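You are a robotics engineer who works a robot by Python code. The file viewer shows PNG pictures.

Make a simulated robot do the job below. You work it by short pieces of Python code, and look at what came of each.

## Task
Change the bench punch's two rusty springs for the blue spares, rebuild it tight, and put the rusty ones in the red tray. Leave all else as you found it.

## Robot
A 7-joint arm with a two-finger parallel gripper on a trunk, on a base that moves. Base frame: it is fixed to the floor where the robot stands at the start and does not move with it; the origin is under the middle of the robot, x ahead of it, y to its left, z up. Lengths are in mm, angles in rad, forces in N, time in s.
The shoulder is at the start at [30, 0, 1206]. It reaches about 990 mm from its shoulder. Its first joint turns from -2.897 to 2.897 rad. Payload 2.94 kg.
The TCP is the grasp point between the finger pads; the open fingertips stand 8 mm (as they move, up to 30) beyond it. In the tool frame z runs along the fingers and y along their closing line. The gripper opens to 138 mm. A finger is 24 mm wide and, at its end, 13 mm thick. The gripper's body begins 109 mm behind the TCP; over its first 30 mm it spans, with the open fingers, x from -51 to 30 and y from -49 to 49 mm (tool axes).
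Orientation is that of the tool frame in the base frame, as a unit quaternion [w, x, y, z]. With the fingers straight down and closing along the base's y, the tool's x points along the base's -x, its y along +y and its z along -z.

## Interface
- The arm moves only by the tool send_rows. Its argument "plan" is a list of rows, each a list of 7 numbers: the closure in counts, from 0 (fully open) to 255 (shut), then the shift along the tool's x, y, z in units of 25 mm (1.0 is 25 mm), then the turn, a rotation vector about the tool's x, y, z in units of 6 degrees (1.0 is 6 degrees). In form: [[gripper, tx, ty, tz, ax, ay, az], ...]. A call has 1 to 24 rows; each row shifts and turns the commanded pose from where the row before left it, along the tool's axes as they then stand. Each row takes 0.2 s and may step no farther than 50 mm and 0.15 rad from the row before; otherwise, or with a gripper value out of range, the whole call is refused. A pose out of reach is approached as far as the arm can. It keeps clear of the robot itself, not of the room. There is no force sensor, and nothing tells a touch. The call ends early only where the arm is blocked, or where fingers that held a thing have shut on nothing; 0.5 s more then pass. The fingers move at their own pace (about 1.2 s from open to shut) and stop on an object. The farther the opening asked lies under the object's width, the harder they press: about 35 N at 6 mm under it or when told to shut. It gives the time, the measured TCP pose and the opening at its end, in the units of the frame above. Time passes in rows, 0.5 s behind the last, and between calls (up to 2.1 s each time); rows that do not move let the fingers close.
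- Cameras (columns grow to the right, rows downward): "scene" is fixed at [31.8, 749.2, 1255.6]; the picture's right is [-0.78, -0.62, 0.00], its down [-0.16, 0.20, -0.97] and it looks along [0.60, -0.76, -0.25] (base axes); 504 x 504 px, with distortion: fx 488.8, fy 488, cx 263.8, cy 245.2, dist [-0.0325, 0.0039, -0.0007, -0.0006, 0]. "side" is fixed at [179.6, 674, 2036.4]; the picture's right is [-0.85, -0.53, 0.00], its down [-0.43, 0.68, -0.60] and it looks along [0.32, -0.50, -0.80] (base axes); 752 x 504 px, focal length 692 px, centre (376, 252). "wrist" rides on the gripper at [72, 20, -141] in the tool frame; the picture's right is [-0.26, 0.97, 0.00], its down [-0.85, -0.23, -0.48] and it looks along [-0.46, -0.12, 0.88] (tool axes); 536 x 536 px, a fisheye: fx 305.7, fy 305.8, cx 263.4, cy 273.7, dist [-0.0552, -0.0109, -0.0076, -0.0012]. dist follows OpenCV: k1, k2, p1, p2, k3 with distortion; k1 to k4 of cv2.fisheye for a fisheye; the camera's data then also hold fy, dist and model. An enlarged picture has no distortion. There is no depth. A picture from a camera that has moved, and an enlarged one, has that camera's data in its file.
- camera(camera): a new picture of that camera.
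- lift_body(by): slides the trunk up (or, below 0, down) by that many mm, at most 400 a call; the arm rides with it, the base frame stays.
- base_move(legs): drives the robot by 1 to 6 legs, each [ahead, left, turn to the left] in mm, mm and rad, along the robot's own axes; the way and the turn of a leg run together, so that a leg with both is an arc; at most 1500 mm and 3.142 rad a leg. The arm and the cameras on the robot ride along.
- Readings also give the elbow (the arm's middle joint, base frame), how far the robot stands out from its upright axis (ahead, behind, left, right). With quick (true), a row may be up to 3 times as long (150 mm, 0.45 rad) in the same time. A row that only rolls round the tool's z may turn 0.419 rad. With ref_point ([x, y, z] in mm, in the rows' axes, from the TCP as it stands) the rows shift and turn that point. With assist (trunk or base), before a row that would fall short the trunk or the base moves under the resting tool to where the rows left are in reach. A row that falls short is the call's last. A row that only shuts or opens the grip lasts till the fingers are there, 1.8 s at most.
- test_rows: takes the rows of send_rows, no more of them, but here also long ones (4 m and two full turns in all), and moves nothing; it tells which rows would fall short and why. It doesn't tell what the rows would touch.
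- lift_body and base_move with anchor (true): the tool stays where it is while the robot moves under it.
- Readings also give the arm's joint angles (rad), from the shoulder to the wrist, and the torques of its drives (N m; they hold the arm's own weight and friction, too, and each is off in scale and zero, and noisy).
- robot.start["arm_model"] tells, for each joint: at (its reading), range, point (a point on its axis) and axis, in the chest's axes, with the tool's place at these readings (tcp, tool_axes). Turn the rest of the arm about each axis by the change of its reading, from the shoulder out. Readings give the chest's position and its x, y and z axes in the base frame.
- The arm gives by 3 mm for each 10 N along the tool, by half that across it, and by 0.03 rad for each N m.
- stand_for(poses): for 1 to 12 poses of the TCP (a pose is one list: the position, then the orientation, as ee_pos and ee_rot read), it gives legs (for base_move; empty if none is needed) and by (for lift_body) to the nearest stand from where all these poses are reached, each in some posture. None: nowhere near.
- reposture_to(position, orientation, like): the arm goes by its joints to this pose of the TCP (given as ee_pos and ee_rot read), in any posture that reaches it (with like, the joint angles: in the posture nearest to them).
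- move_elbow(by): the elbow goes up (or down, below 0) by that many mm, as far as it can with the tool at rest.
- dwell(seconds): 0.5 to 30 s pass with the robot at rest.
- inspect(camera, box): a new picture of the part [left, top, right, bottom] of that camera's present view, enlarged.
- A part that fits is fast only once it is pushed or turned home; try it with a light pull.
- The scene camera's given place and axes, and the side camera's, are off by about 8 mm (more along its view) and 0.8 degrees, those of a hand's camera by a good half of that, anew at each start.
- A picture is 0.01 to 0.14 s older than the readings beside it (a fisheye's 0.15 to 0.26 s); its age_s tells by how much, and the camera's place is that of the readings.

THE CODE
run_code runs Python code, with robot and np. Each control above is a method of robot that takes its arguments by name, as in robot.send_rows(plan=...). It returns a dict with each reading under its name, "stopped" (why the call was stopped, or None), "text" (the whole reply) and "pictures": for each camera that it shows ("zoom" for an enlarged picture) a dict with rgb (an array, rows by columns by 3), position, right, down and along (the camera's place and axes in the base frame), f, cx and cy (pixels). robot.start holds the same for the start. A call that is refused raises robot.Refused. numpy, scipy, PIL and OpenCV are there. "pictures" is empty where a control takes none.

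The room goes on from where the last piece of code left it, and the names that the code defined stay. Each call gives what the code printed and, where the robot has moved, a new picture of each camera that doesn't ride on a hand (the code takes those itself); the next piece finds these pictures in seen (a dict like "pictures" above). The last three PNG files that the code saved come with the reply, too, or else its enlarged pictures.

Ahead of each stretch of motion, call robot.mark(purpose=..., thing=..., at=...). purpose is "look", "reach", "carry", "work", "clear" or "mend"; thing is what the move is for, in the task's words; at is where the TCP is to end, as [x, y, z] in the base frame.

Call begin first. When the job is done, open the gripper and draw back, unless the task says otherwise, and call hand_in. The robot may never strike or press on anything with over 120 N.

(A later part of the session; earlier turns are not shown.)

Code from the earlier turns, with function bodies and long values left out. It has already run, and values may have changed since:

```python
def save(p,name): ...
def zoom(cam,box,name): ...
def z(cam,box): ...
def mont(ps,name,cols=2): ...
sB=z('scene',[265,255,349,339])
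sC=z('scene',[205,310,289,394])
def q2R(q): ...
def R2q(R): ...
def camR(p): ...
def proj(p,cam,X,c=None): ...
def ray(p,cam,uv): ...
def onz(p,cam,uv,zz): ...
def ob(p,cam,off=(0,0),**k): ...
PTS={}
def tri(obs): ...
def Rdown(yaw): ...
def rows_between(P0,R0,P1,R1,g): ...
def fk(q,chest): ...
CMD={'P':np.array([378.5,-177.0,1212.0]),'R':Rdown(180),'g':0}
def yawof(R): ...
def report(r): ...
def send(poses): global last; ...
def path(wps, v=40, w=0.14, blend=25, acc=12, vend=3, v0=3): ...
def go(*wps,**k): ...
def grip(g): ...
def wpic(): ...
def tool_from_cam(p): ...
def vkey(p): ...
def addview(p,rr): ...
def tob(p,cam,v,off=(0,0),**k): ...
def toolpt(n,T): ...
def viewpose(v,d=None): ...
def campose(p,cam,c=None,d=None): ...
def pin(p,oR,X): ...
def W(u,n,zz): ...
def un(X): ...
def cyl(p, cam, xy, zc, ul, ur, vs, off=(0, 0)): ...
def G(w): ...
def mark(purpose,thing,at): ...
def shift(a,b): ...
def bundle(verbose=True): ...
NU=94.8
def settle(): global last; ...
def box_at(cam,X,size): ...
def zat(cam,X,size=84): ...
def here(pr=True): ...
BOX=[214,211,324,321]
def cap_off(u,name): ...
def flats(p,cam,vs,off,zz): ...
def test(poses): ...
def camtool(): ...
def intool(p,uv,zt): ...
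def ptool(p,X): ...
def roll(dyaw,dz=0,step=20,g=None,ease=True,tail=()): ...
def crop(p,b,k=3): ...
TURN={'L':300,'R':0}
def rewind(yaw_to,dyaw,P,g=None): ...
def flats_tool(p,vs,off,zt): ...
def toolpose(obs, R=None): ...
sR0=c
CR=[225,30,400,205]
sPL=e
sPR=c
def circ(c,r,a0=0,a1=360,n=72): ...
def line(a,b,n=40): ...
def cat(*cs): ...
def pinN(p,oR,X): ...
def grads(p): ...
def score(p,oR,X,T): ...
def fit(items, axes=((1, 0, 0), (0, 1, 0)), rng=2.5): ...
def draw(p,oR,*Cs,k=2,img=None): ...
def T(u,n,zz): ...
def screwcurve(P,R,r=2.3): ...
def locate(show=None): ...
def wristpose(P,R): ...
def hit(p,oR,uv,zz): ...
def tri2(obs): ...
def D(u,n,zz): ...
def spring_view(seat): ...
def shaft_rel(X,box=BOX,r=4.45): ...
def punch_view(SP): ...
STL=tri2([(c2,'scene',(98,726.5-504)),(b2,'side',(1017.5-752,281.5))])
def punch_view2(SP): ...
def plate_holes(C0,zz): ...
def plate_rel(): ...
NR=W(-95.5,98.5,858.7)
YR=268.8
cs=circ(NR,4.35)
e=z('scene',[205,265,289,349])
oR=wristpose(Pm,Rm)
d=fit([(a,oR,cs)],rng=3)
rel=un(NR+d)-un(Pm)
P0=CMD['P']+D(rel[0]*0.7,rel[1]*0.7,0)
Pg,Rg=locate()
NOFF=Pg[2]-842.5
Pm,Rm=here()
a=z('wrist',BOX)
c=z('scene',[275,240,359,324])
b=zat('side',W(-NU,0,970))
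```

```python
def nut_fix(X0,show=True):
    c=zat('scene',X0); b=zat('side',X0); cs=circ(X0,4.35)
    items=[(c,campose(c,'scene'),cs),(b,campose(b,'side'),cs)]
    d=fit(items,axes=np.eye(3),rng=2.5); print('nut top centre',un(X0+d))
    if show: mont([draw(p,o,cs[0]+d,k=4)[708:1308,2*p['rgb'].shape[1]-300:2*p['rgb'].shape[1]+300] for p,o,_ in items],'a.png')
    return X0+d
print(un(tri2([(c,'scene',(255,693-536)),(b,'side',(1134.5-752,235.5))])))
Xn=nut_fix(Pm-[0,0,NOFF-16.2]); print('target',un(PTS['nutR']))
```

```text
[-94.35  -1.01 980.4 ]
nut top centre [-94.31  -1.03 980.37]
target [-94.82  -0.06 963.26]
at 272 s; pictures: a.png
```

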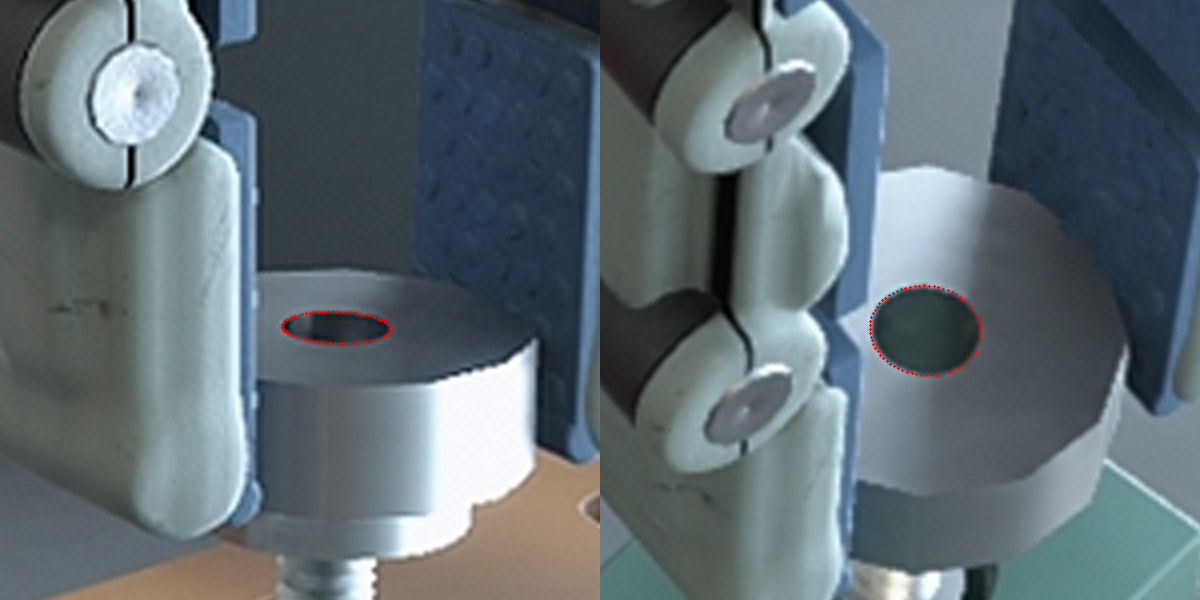

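```python
P0=CMD['P']+D(-0.4,0.75,0)
go((P0+D(0,0,-1.5),None,None,2),(P0+D(0,0,-8),None,None,2.5),vend=2,v0=2,blend=0.5)
Xn=nut_fix(W(-94.8,-0.1,973.3),False)
assert Xn[2]<975.2
dz=967.0-1.5-Xn[2]
go((CMD['P']+D(0,0,dz),None,None,2.5),vend=2,v0=2)
settle(); report(last)
Xn=nut_fix(W(-94.8,-0.1,967))
```

```text
t 273.4 stop None cmd [487.41 -34.   992.24] yaw 335.0 g 218 | err [ 0.29  1.4  -2.44] fk [-0.8   1.82 -3.22] rot mrad [ 1.52 -2.38  3.11] w 29.5
   q [0.356, 0.442, 0.15, 2.046, -0.105, 0.661, -2.847] tau [-0.72, -13.78, 0.58, -7.0, 0.11, -0.05, -0.01] chest [43.1, 64.0, 1205.6]
nut top centre [-94.99   0.49 972.22]
t 274.3 stop None cmd [487.41 -34.   985.53] yaw 335.0 g 218 | err [-0.01  2.5  -1.73] fk [-0.69  1.65 -0.54] rot mrad [ 1.52 -2.38  3.11] w 29.5
   q [0.354, 0.45, 0.148, 2.049, -0.108, 0.648, -2.841] tau [-1.16, -12.04, 1.27, -5.53, 0.53, 0.2, 0.05] chest [43.0, 63.9, 1205.7]
t 274.8 stop None cmd [487.41 -34.   985.53] yaw 335.0 g 218 | err [-0.01  2.5  -1.73] fk [-1.77  1.59 -1.11] rot mrad [-0.43 -1.95  3.11] w 29.5
   q [0.354, 0.45, 0.148, 2.051, -0.11, 0.648, -2.841] tau [-0.93, -12.1, 1.23, -4.9, 0.53, 0.37, -0.04] chest [43.0, 63.9, 1205.6]
nut top centre [-94.89  -0.13 967.  ]
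at 275 s; pictures: scene, side, a.png
```

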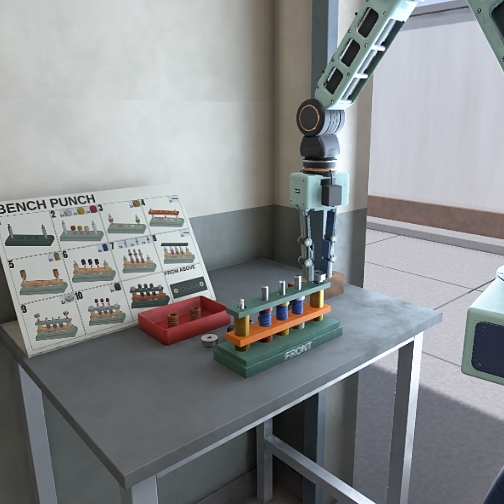

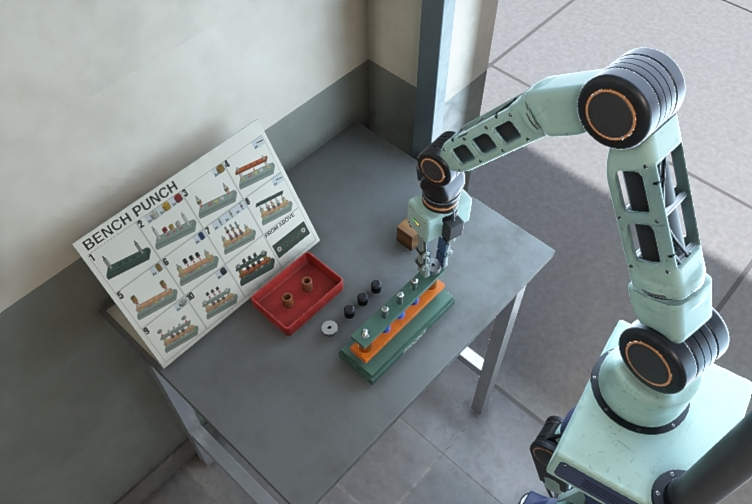

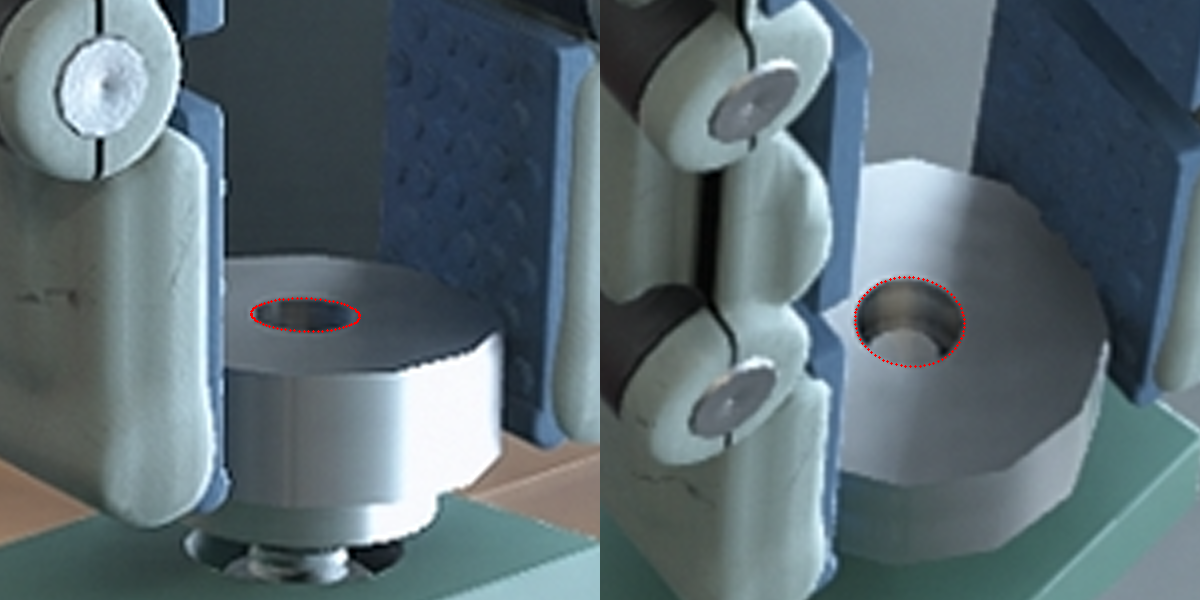

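```python
def nut_h(X0,rng=2.0):
    c=zat('scene',X0); cs=circ(X0,4.35); d=fit([(c,campose(c,'scene'),cs)],axes=[(0,0,1)],rng=rng)
    print('nut top z %.2f'%(X0[2]+d[2])); return X0[2]+d[2],draw(c,campose(c,'scene'),cs[0]+d,k=3)[500:1036,500:1036]
mark('work','right thumb nut',W(-NU,0,980))
PN=CMD['P'].copy()
send(roll(-380,dz=-1.2,step=20)); TURN['R']=380
h,im=nut_h(W(-94.85,-0.1,965.7)); a=z('wrist',BOX)
mont([im,a],'a.png')
```

```text
t 279.2 stop None cmd [487.41 -34.   984.33] yaw 315.0 g 218 | err [ 1.29  2.   -0.73] fk [-1.31  1.41 -0.9 ] rot mrad [-0.77 -1.85 -0.49] w 29.5
   q [-0.724, 0.953, -1.285, 2.051, 1.093, 1.079, 2.815] tau [-1.34, -12.3, -5.31, -5.45, 1.0, 0.14, 0.07] chest [42.6, 63.9, 1205.8]
nut top z 965.67
at 279 s; pictures: scene, side, a.png
```

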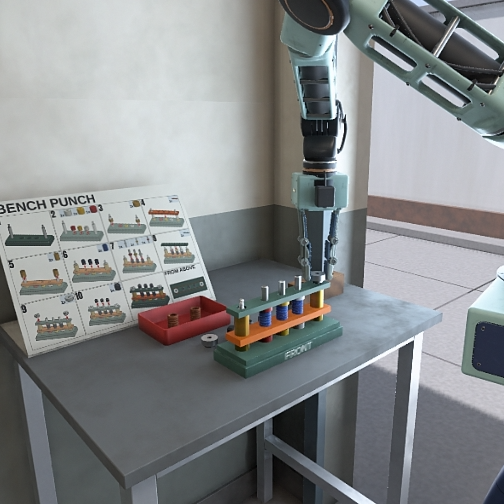

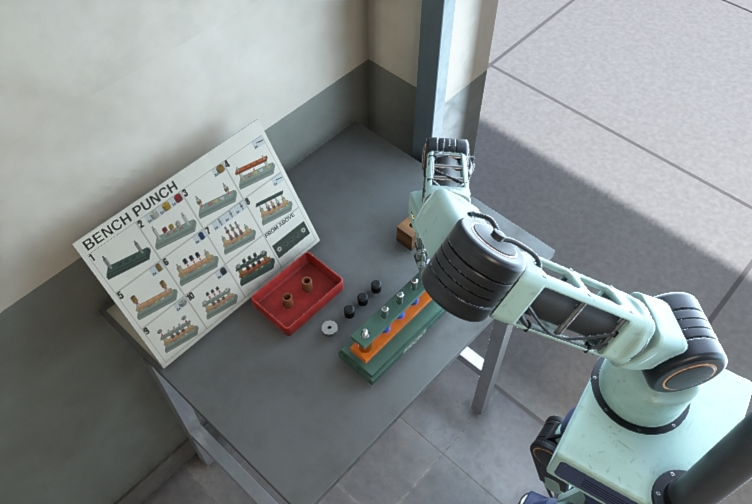

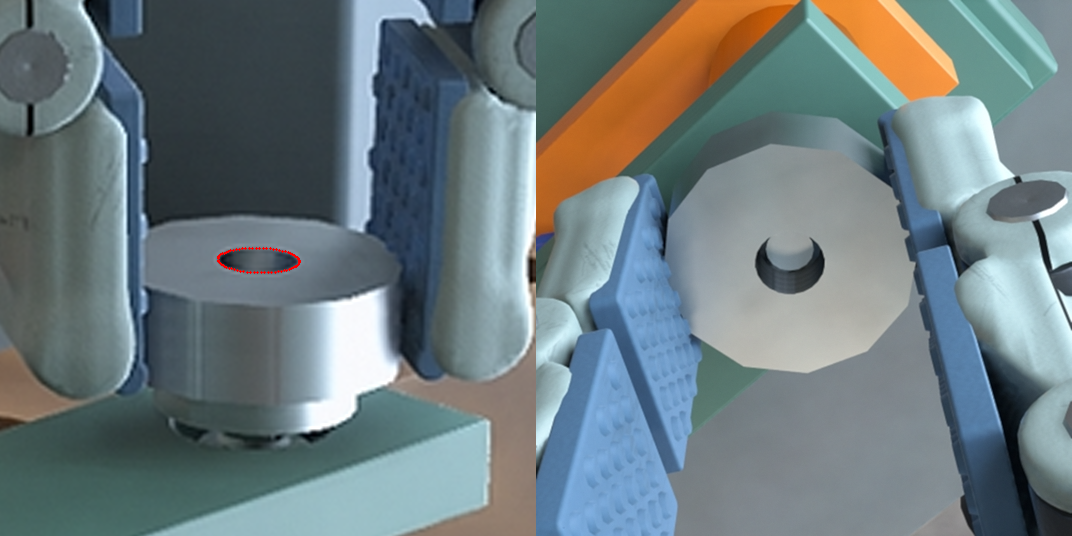

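```python
grip(G(42))
send(rewind(0,360,CMD['P']+D(-0.3,-0.1,0.1)))
a0=z('wrist',BOX)
grip(G(20))
send(roll(-362,dz=-1.26,step=21)); TURN['R']+=362
h,im0=nut_h(W(-94.85,-0.1,964.4))
grip(G(42))
send(rewind(0,360,CMD['P']))
grip(G(20))
send(roll(-320,dz=-1.1,step=21)); TURN['R']+=320
h,im=nut_h(W(-94.85,-0.1,963.3)); a=z('wrist',BOX)
print(TURN)
mont([im0,a0,im,a],'a.png')
```

```text
t 280.0 stop None cmd [487.41 -34.   984.33] yaw 315.0 g 178 | err [ 0.79  2.8  -1.43] fk [-0.24  2.19 -2.31] rot mrad [-1.53 -3.7  -3.11] w 42.0
   q [-0.723, 0.955, -1.281, 2.049, 1.094, 1.077, 2.815] tau [-0.58, -12.94, -6.96, -4.3, 0.14, -0.04, 0.0] chest [43.0, 64.2, 1205.7]
t 283.8 stop None cmd [487.26 -34.27 984.43] yaw 315.0 g 178 | err [ 1.04  2.57 -1.63] fk [ 0.3   1.61 -2.74] rot mrad [-4.46 -0.32  7.67] w 42.0
   q [0.286, 0.456, 0.07, 2.047, -0.059, 0.639, -2.538] tau [0.02, -13.26, 0.45, -6.49, 0.09, -0.15, 0.01] chest [43.0, 64.0, 1205.8]
t 284.6 stop None cmd [487.26 -34.27 984.43] yaw 315.0 g 218 | err [-0.46  0.57 -2.93] fk [-0.37  1.5  -2.76] rot mrad [-6.31  0.45 -0.49] w 29.4
   q [0.284, 0.456, 0.068, 2.047, -0.059, 0.641, -2.531] tau [-1.31, -13.91, 0.98, -7.37, 0.47, -0.29, -0.03] chest [42.9, 63.9, 1205.8]
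t 288.8 stop None cmd [487.26 -34.27 983.17] yaw 313.0 g 218 | err [ 0.04  2.97 -3.77] fk [-0.72  0.52 -2.34] rot mrad [-0.8  -1.83  1.33] w 29.4
   q [-0.724, 0.969, -1.29, 2.051, 1.107, 1.086, 2.84] tau [-1.94, -12.36, -6.2, -4.46, 0.42, 0.65, 0.01] chest [43.2, 63.8, 1205.7]
nut top z 964.40
t 289.5 stop None cmd [487.26 -34.27 983.17] yaw 313.0 g 178 | err [ 0.14  2.17 -1.57] fk [ 0.15  2.47 -2.61] rot mrad [-0.8  -1.83  1.33] w 41.7
   q [-0.726, 0.969, -1.288, 2.049, 1.107, 1.086, 2.841] tau [0.19, -12.16, -6.05, -4.79, 0.08, 0.05, -0.01] chest [43.1, 64.1, 1205.7]
t 293.3 stop None cmd [487.26 -34.27 983.17] yaw 313.0 g 178 | err [ 0.04  1.97 -1.87] fk [-0.68  2.32 -3.12] rot mrad [-2.63 -1.04 10.26] w 41.7
   q [0.281, 0.457, 0.063, 2.051, -0.049, 0.634, -2.515] tau [-0.17, -13.77, 0.26, -6.49, 0.3, -0.08, 0.02] chest [43.0, 64.0, 1205.6]
t 294.1 stop None cmd [487.26 -34.27 983.17] yaw 313.0 g 218 | err [ 0.14  1.67 -3.17] fk [-1.25  1.65 -3.16] rot mrad [-1.83  0.8  -2.34] w 29.7
   q [0.279, 0.457, 0.059, 2.051, -0.047, 0.635, -2.506] tau [-1.15, -13.91, 0.4, -7.52, 0.3, -0.25, 0.04] chest [42.9, 64.0, 1205.6]
t 297.9 stop None cmd [487.26 -34.27 982.07] yaw 353.0 g 218 | err [ 0.54  2.37 -2.57] fk [-1.1   0.88 -3.05] rot mrad [-0.24 -3.99  0.08] w 29.7
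   q [-0.677, 0.869, -1.189, 2.053, 1.018, 0.984, 2.199] tau [-1.1, -12.68, -5.66, -6.15, 1.03, 0.07, 0.05] chest [42.6, 64.0, 1206.3]
nut top z 963.36
{'L': 1330, 'R': 1062}
at 298 s; pictures: scene, side, a.png
```

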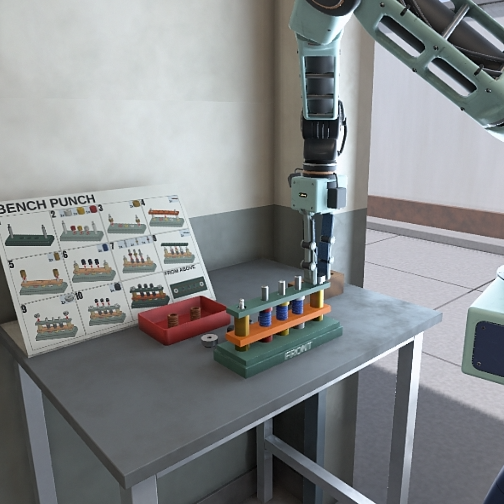

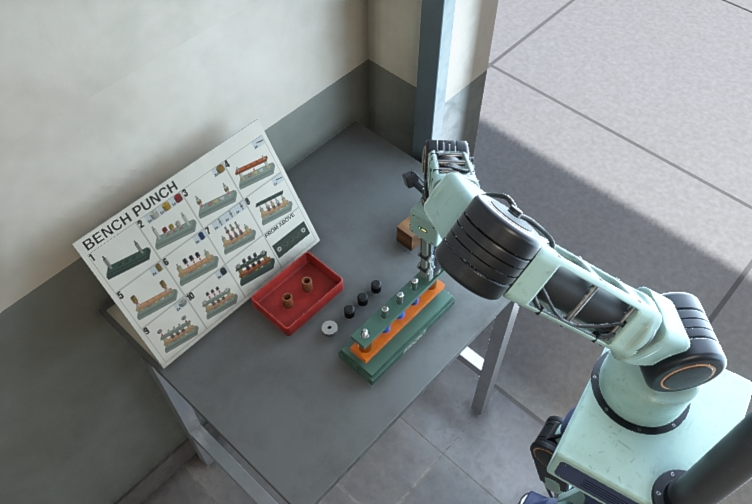

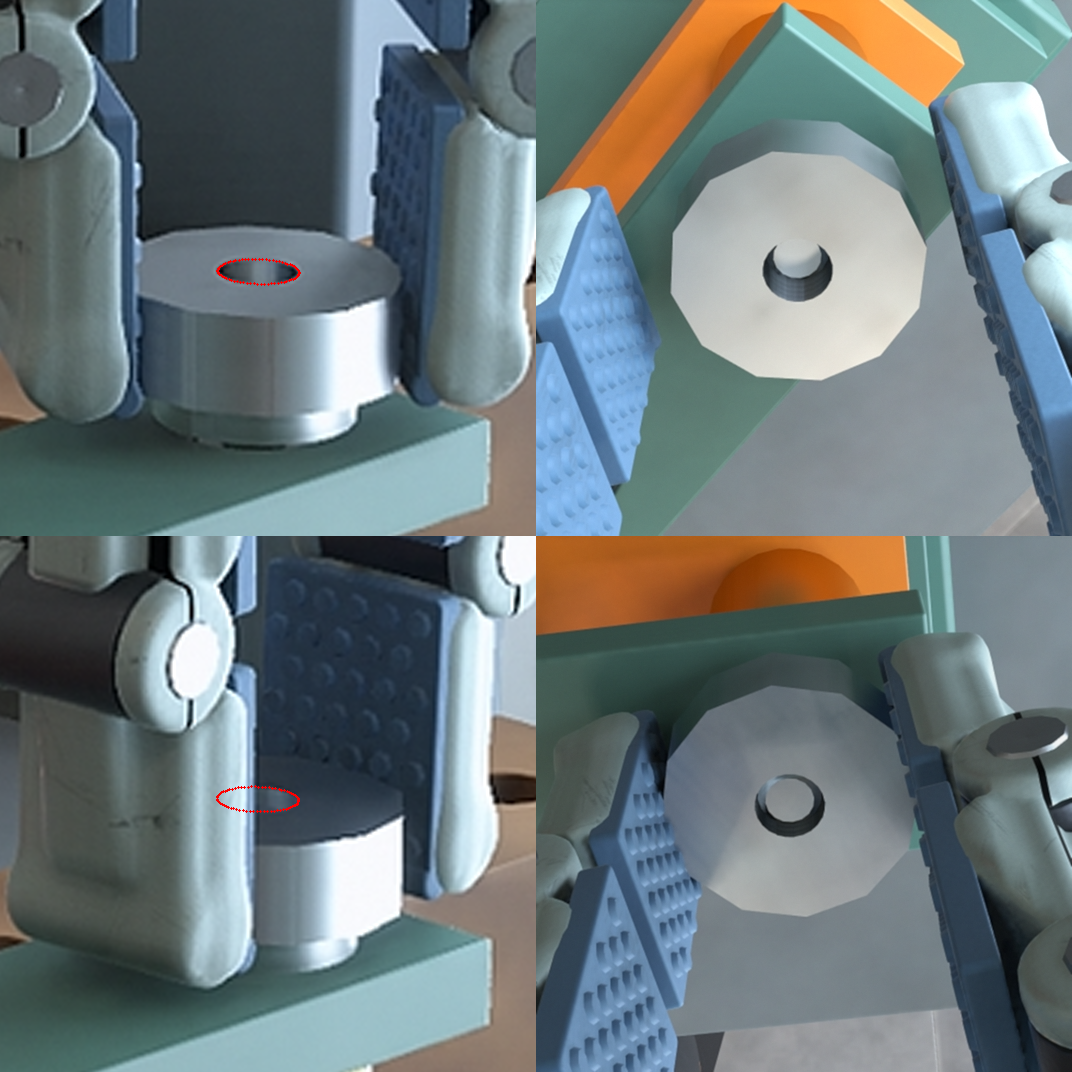

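```python
def tighten(key,ymin,steps,tmax=0.55):
    ims=[]
    for st in steps:
        y=(yawof(CMD['R'])+180)%360-180
        if y-st<ymin: print('end of range'); break
        send(roll(-st,step=6,ease=False)); TURN[key]+=st
        ims.append(z('wrist',BOX))
        if abs(last['joint torques'][6])>tmax: break
    print(TURN); return ims
ims=tighten('R',-52.5,[18,6,6,5,5,5])
e=z('scene',[205,310,289,394]); print(shift(sC,e))
mont(ims,'a.png',3)
```

```text
t 298.8 stop None cmd [487.26 -34.27 982.07] yaw 335.0 g 218 | err [ 0.54  2.27 -2.67] fk [-0.37  2.75 -3.65] rot mrad [ 1.09 -4.34  0.73] w 29.7
   q [-0.705, 0.918, -1.243, 2.054, 1.066, 1.035, 2.48] tau [-0.47, -11.89, -6.01, -5.02, 0.42, -0.07, 0.13] chest [43.6, 65.3, 1204.2]
t 299.3 stop None cmd [487.26 -34.27 982.07] yaw 329.0 g 218 | err [ 0.54  2.27 -2.67] fk [-0.29  2.92 -4.17] rot mrad [ 0.86 -4.39  2.58] w 29.7
   q [-0.71, 0.932, -1.253, 2.053, 1.079, 1.047, 2.576] tau [-1.26, -12.56, -5.26, -5.34, 0.95, 0.23, 0.13] chest [43.3, 65.0, 1204.3]
t 299.8 stop None cmd [487.26 -34.27 982.07] yaw 323.0 g 218 | err [ 0.54  2.27 -2.67] fk [-0.16  3.2  -3.84] rot mrad [ 1.26 -2.53  9.23] w 29.7
   q [-0.716, 0.944, -1.265, 2.053, 1.089, 1.059, 2.669] tau [0.16, -11.64, -5.56, -4.62, 0.41, 0.16, 0.18] chest [43.5, 65.2, 1204.3]
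t 300.3 stop None cmd [487.26 -34.27 982.07] yaw 318.0 g 218 | err [ 0.44  2.27 -2.77] fk [-0.42  2.43 -4.15] rot mrad [-2.15 -5.6  13.62] w 29.7
   q [-0.719, 0.955, -1.274, 2.053, 1.098, 1.068, 2.745] tau [-0.45, -12.53, -5.63, -5.05, 0.95, 0.18, 0.23] chest [43.4, 65.1, 1204.2]
t 300.8 stop None cmd [487.26 -34.27 982.07] yaw 313.0 g 218 | err [ 0.44  2.17 -2.77] fk [-0.09  1.87 -3.65] rot mrad [-1.6  -3.67 16.56] w 29.7
   q [-0.724, 0.965, -1.285, 2.054, 1.107, 1.077, 2.824] tau [-0.25, -12.79, -6.35, -4.62, 0.69, 0.15, 0.26] chest [43.8, 65.0, 1204.2]
t 301.3 stop None cmd [487.26 -34.27 982.07] yaw 308.0 g 218 | err [ 0.44  2.17 -2.77] fk [-0.29  2.21 -3.9 ] rot mrad [-3.55 -2.72 18.73] w 29.7
   q [-0.728, 0.976, -1.293, 2.053, 1.115, 1.087, 2.906] tau [-0.72, -12.72, -6.65, -5.66, 1.05, 0.27, 0.47] chest [43.5, 65.0, 1204.2]
{'L': 1330, 'R': 1107}
((0.032406781919945615, -0.10240345636725579), 0.6127673941082321)
at 301 s; pictures: scene, side, a.png
```

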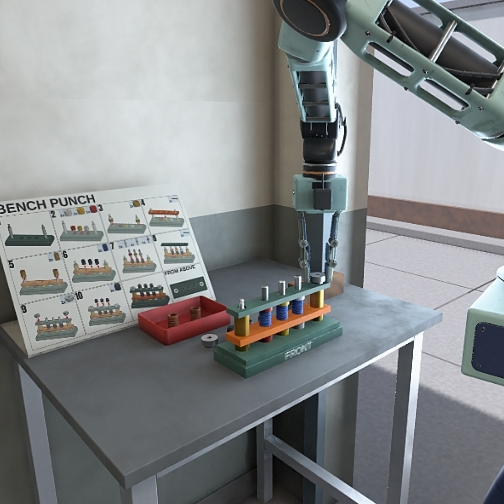

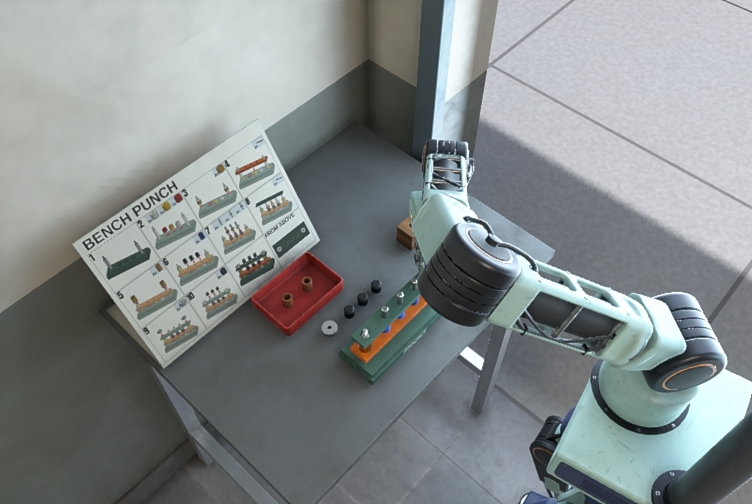

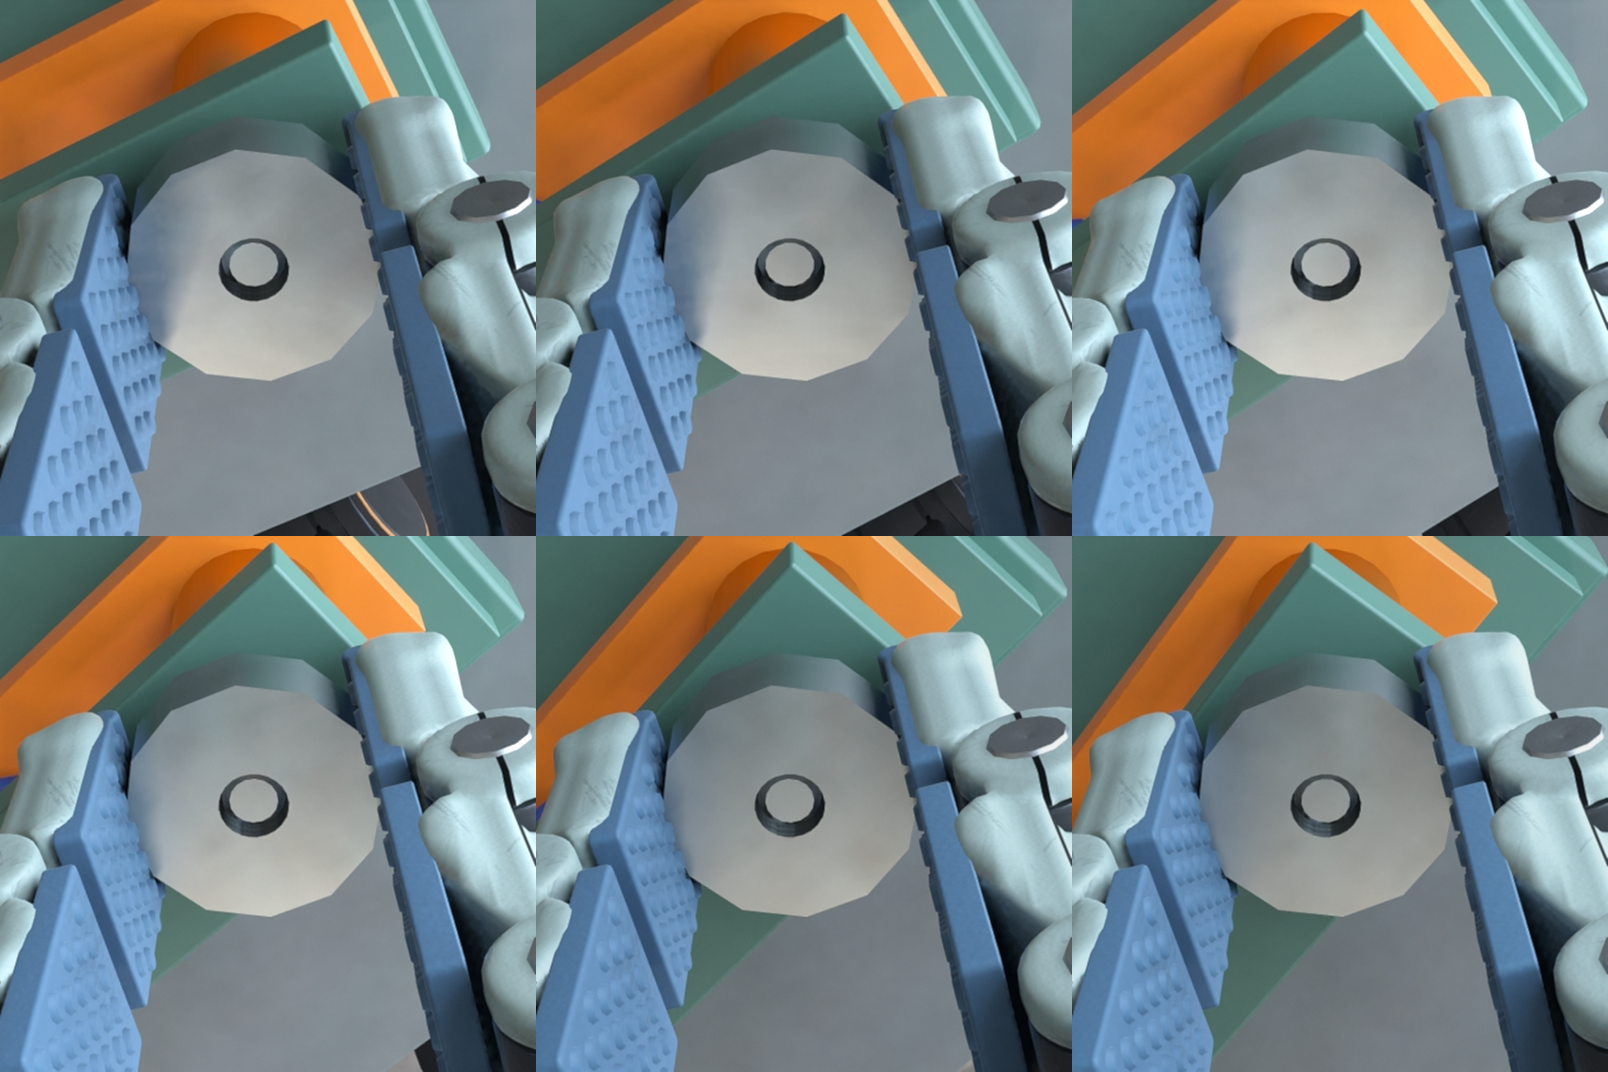

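```python
aT=ims[-1]
grip(G(42)); settle()
a=z('wrist',BOX); c=z('scene',[265,255,349,339])
def hfit(p,X0):
    o=campose(p,'scene'); out=[]
    for r in(4.2,4.35,4.5):
        cs=circ(X0,r,n=144); zs=np.arange(-0.8,0.8,0.01); s=[score(p,o,cs[0]+[0,0,k],cs[1]) for k in zs]; out.append(X0[2]+zs[np.argmax(s)])
    return np.round(out,2)
X0=W(-94.85,-0.1,963.3); print('first',hfit(sB,X0),hfit(sR0,X0),'now',hfit(c,X0))
mont([aT,a,crop(sR0,CR),crop(c,CR)],'a.png')
```

```text
t 301.8 stop None cmd [487.26 -34.27 982.07] yaw 308.0 g 178 | err [ 0.64  2.47 -2.77] fk [ 0.28  3.04 -3.47] rot mrad [-1.75 -3.6  -1.83] w 41.8
   q [-0.73, 0.977, -1.295, 2.053, 1.117, 1.089, 2.922] tau [-0.16, -12.12, -6.87, -4.73, 0.16, 0.08, 0.11] chest [43.7, 65.2, 1204.3]
first [963.35 963.31 963.28] [963.24 963.24 963.24] now [963.22 963.2  963.2 ]
at 302 s; pictures: scene, side, a.png
```

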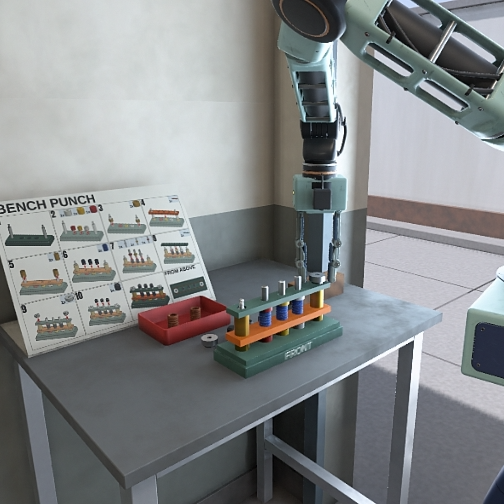

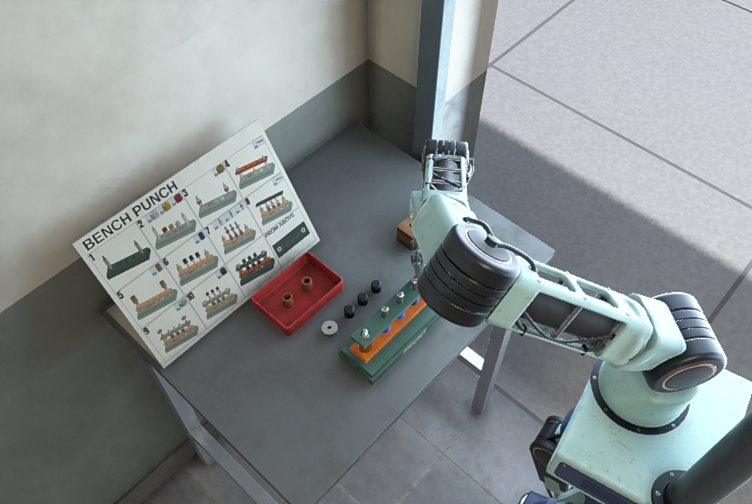

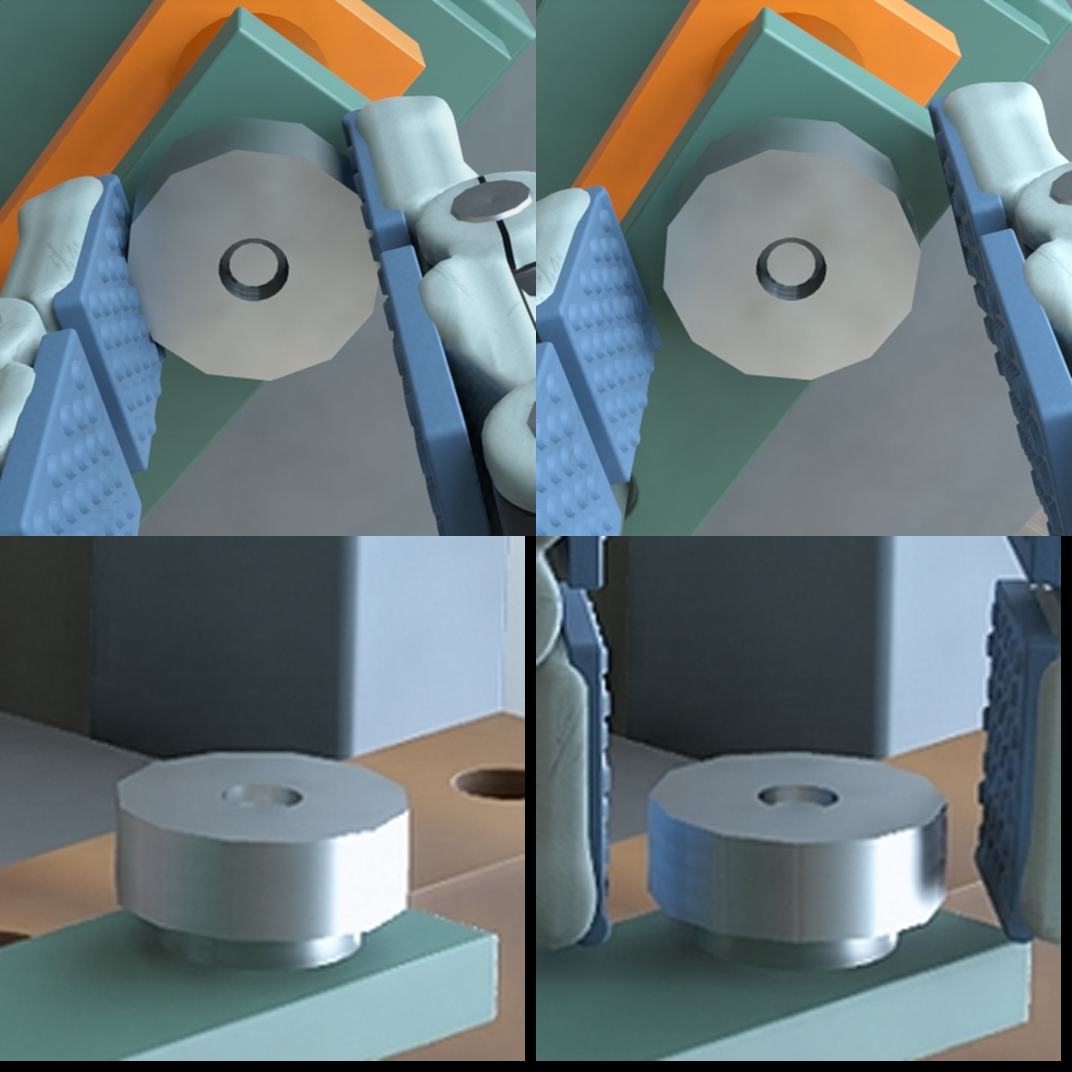

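```python
NL=W(94.4,97.4,858.6); YL=214.3
mark('clear','right thumb nut',CMD['P']+D(0,0,20))
P0=CMD['P'].copy()
ps=path([(P0+D(0,0,17),None,G(45),10),(P0+D(0,0,45),Rdown(-35)),(W(0,50,1027),Rdown(45)),(W(93.3,97.9,1020),Rdown(125))],w=0.148,blend=14); print(len(ps))
mark('reach','left thumb nut',W(94.4,97.4,875.3))
send(ps)
go((W(93.3,97.9,915),Rdown(YL)),(W(93.3,97.9,899),None,None,10),w=0.148,blend=1)
settle(); Pm,Rm=here(); oR=wristpose(Pm,Rm)
a=z('wrist',BOX); cs=circ(NL,4.35); d=fit([(a,oR,cs)],rng=4); rel=un(NL+d)-un(Pm); print(un(NL+d),rel)
save({'rgb':draw(a,oR,cs[0]+d,k=1)},'a.png')
Pm2,Rm2=locate('b.png')
```

```text
24
t 307.6 stop None cmd [ 618.29  134.11 1020.  ] yaw 125.0 g 172 | err [ 0.31  2.29 -3.1 ] fk [ 0.42  3.85 -4.04] rot mrad [ 2.62 -3.62  8.49] w 44.7
   q [-0.599, 0.771, -0.7, 1.552, 0.557, 1.023, 0.695] tau [-0.3, -17.4, -4.05, -7.14, 0.28, -0.15, -0.03] chest [44.4, 65.1, 1204.9]
t 310.5 stop None cmd [618.29 134.11 899.  ] yaw 214.3 g 172 | err [-0.89  3.09 -3.  ] fk [ 0.39  3.61 -4.13] rot mrad [2.64 5.   2.47] w 44.7
   q [-0.332, 0.892, -0.288, 1.566, 0.335, 0.737, -0.709] tau [-0.38, -18.98, -2.26, -6.66, 0.17, -0.08, 0.03] chest [44.4, 65.2, 1204.9]
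   cam-derived TCP (u,n,z) [ 95.64  97.42 896.31] minus cmd [ 2.34 -0.48 -2.69] rot mrad [1.76 3.29 1.4 ]
[ 94.71  96.88 858.6 ] [ -0.94  -0.55 -37.71]
   located TCP [ 94.85  97.83 896.51] reading [ 95.64  97.42 896.31] minus cmd [ 1.55 -0.07 -2.49] rot(u,n,z) mrad [   3.81   -0.34 -783.82]
at 311 s; pictures: scene, side, a.png, b.png
```

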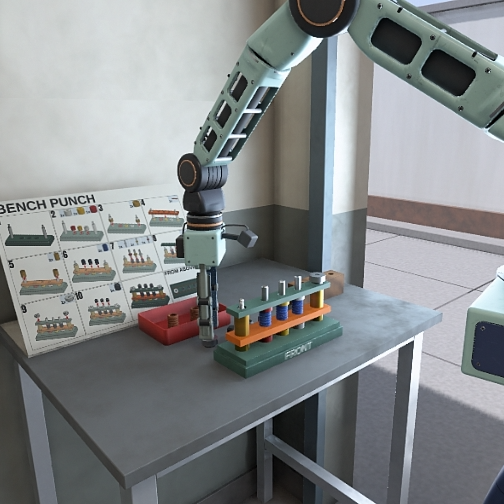

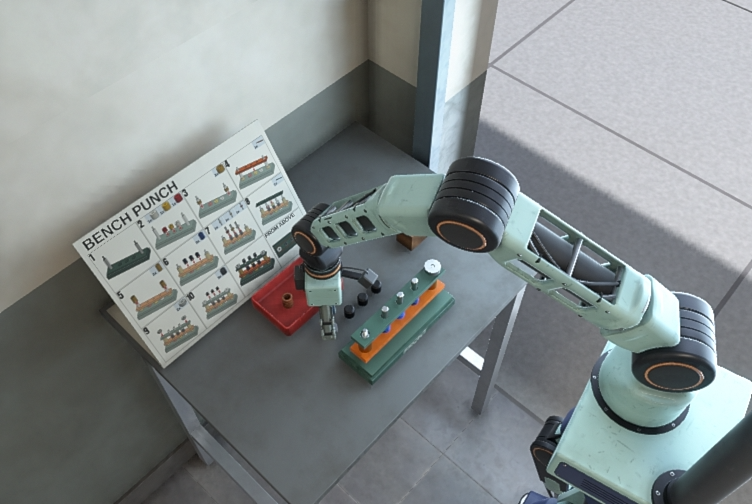

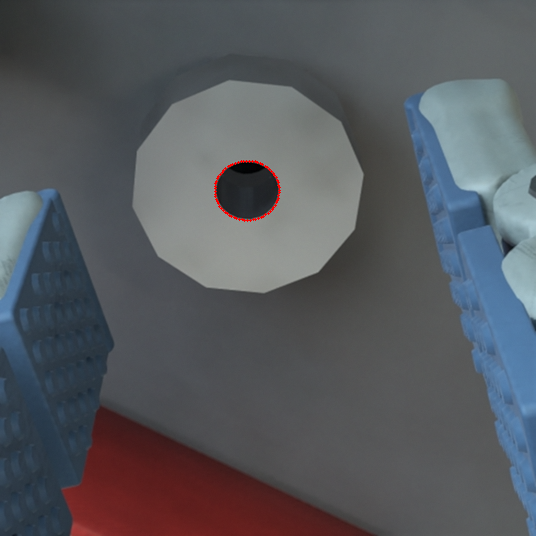

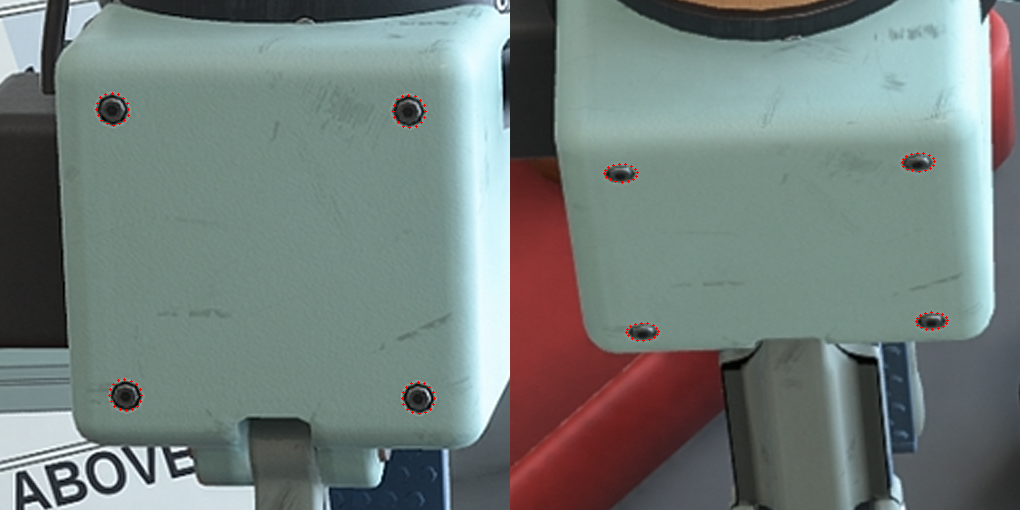

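```python
P0=CMD['P']+D(-0.7,-0.45,-21.2)
go((P0,None,None,8),vend=2)
settle(); Pm,Rm=locate(); oR=wristpose(Pm,Rm)
a=z('wrist',BOX); d=fit([(a,oR,cs)],rng=3); rel=un(NL+d)-un(Pm); print(un(NL+d),rel)
assert np.linalg.norm(d)<1.5 and np.hypot(rel[0],rel[1])<2
mark('carry','left thumb nut',W(NU,0,984))
P0=CMD['P']+D(rel[0]*0.7,rel[1]*0.7,0)
send([(P0,CMD['R'],G(38)),(P0,CMD['R'],G(20))]); assert 28<last['gripper_width']<33
settle(); Pg,Rg=locate(); NOFF=Pg[2]-842.4
go((P0+D(0,0,12),None,None,10),(P0+D(0,0,145),Rdown(288)),(W(NU-1.6,0.2,1024),Rdown(343)),(W(NU-1.6,0.2,961.4+NOFF+7),None,None,8),blend=25,w=0.148)
settle(); Pm,Rm=here()
a=z('wrist',BOX); c=zat('scene',W(NU,0,970)); b=zat('side',W(NU,0,970))
mont([a,b,c],'b.png')
Xn=nut_fix(Pm-[0,0,NOFF-16.2]); print('target',un(PTS['nutL']),un(STL))
```

```text
t 312.0 stop None cmd [617.71 133.5  877.8 ] yaw 214.3 g 172 | err [ 1.09  3.1  -4.1 ] fk [ 0.95  3.43 -4.78] rot mrad [0.73 4.41 2.47] w 44.7
   q [-0.319, 0.934, -0.272, 1.557, 0.342, 0.703, -0.714] tau [-0.12, -19.36, -2.31, -6.42, 0.2, -0.02, 0.03] chest [44.4, 65.2, 1204.9]
   located TCP [ 93.41  97.92 875.27] reading [ 93.96  98.17 875.27] minus cmd [ 0.81  0.47 -2.53] rot(u,n,z) mrad [   4.83   -3.7  -783.51]
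[ 93.52  96.79 858.6 ] [  0.11  -1.13 -16.67]
t 313.5 stop None cmd [616.95 133.72 877.8 ] yaw 214.3 g 218 | err [ 1.75  3.78 -2.  ] fk [ 1.58  4.29 -3.33] rot mrad [0.73 4.41 2.47] w 29.9
   q [-0.321, 0.93, -0.272, 1.56, 0.342, 0.702, -0.712] tau [-0.09, -19.34, -1.65, -6.09, 0.17, 0.01, -0.06] chest [44.4, 65.2, 1204.9]
   located TCP [ 94.12  97.44 875.42] reading [ 95.09  96.08 875.12] minus cmd [ 1.45  0.77 -2.38] rot(u,n,z) mrad [   3.15   -2.48 -782.46]
t 318.5 stop None cmd [ 522.27  152.17 1001.42] yaw 343.0 g 218 | err [ 0.43  2.93 -3.42] fk [ 1.52  2.78 -4.48] rot mrad [-3.37  4.55  3.58] w 29.9
   q [-0.009, 0.501, 0.232, 1.918, -0.166, 0.745, -2.513] tau [-0.17, -15.37, 1.23, -7.33, 0.24, -0.01, -0.05] chest [44.4, 65.2, 1204.7]
   cam-derived TCP (u,n,z) [ 95.26   0.92 998.84] minus cmd [ 2.06  0.72 -2.57] rot mrad [-3.88  4.7   4.23]
nut top centre [ 94.28   0.18 979.07]
target [ 94.86  -0.09 963.29] [ 94.33   0.29 961.12]
at 319 s; pictures: scene, side, b.png, a.png
```

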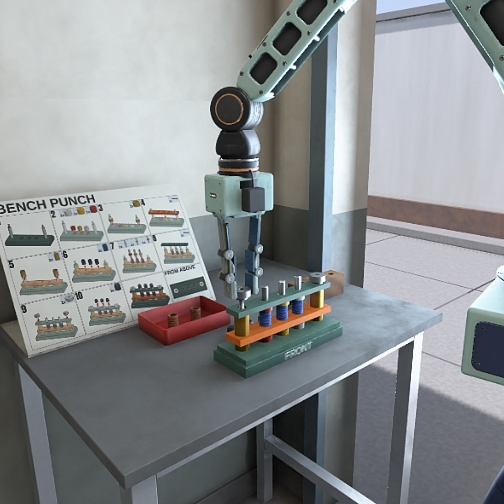

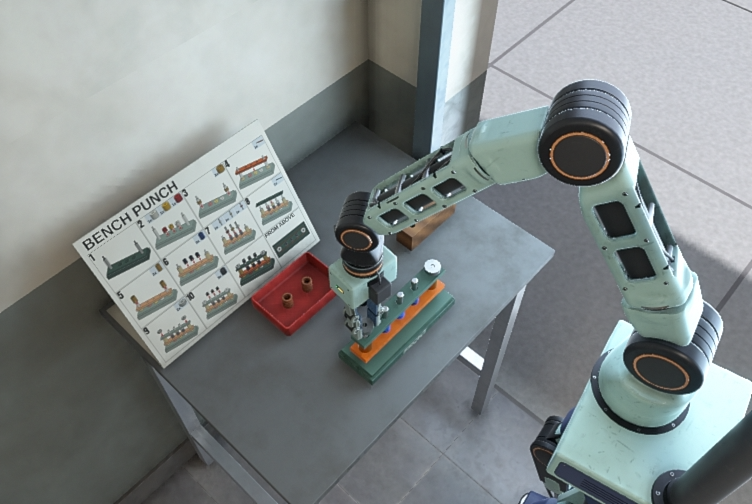

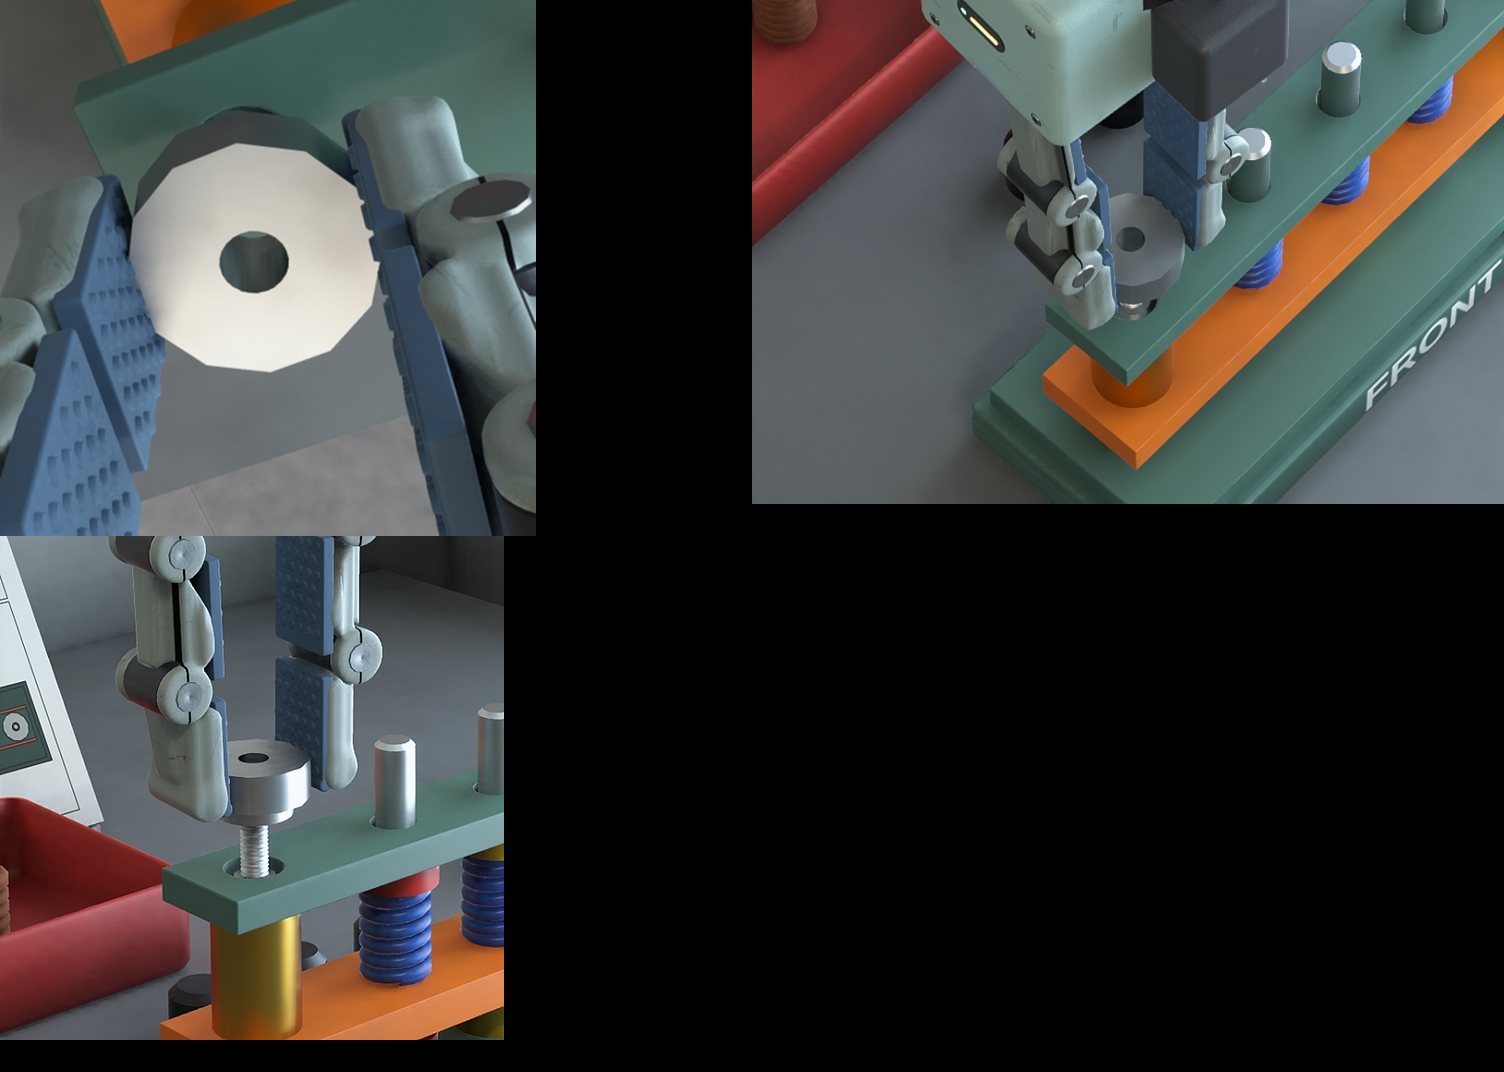

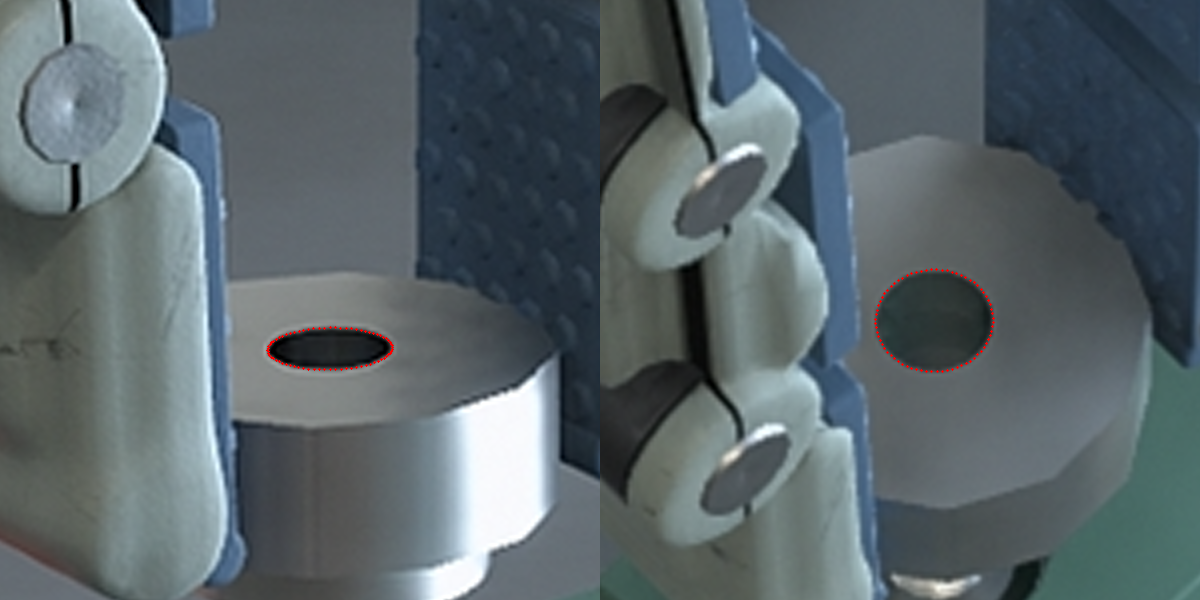

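```python
P0=CMD['P']+D(0.2,-0.1,0)
go((P0+D(0,0,-7.5),None,None,2.5),vend=2,v0=2)
Xn=nut_fix(W(94.6,0.1,972.3),False)
assert Xn[2]<974.6
dz=967.0-1.4-Xn[2]
go((CMD['P']+D(0,0,dz),None,None,2.5),vend=2,v0=2)
Xn=nut_fix(W(94.6,0.1,967),False)
assert abs(Xn[2]-967)<0.6
XL=Xn.copy()
mark('work','left thumb nut',W(NU,0,980))
print(test([(CMD['P'],Rdown(y),170) for y in np.linspace(343,-20,8)]+[(CMD['P'],Rdown(y),170) for y in np.linspace(-20,362.5,8)]+[(CMD['P'],Rdown(y),170) for y in np.linspace(362.5,-22,8)]))
send(roll(-363,dz=-1.15,step=20)); TURN['L']=363
h,im=nut_h(XL-[0,0,1.26]); a=z('wrist',BOX)
mont([im,a],'a.png')
```

```text
t 320.0 stop None cmd [522.21 152.38 993.92] yaw 343.0 g 218 | err [-0.21  1.72 -3.12] fk [ 0.69  3.19 -4.37] rot mrad [-3.66  2.57  3.58] w 29.9
   q [-0.012, 0.513, 0.23, 1.925, -0.171, 0.726, -2.506] tau [-0.28, -15.03, 0.93, -6.83, 0.21, -0.03, -0.05] chest [44.5, 65.2, 1204.6]
nut top centre [ 94.8   -0.19 972.38]
t 320.8 stop None cmd [522.21 152.38 987.13] yaw 343.0 g 218 | err [-0.41  1.92 -0.03] fk [ 1.15  3.18 -3.02] rot mrad [-3.66  2.57  3.58] w 29.9
   q [-0.016, 0.525, 0.227, 1.925, -0.178, 0.714, -2.503] tau [-0.46, -12.7, 0.93, -6.06, 0.3, -0.09, -0.01] chest [44.2, 65.0, 1204.7]
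nut top centre [ 94.55   0.28 966.54]
every row is in reach
t 325.2 stop None cmd [522.21 152.38 985.98] yaw 340.0 g 218 | err [ 0.39  1.82 -1.98] fk [ 0.72  3.3  -3.15] rot mrad [-0.35 -1.97 -0.63] w 29.9
   q [-1.063, 0.93, -1.194, 1.934, 1.026, 1.058, 2.89] tau [-0.06, -12.83, -5.62, -4.7, 0.32, 0.01, 0.01] chest [44.2, 65.2, 1205.0]
nut top z 965.28
at 325 s; pictures: scene, side, a.png
```

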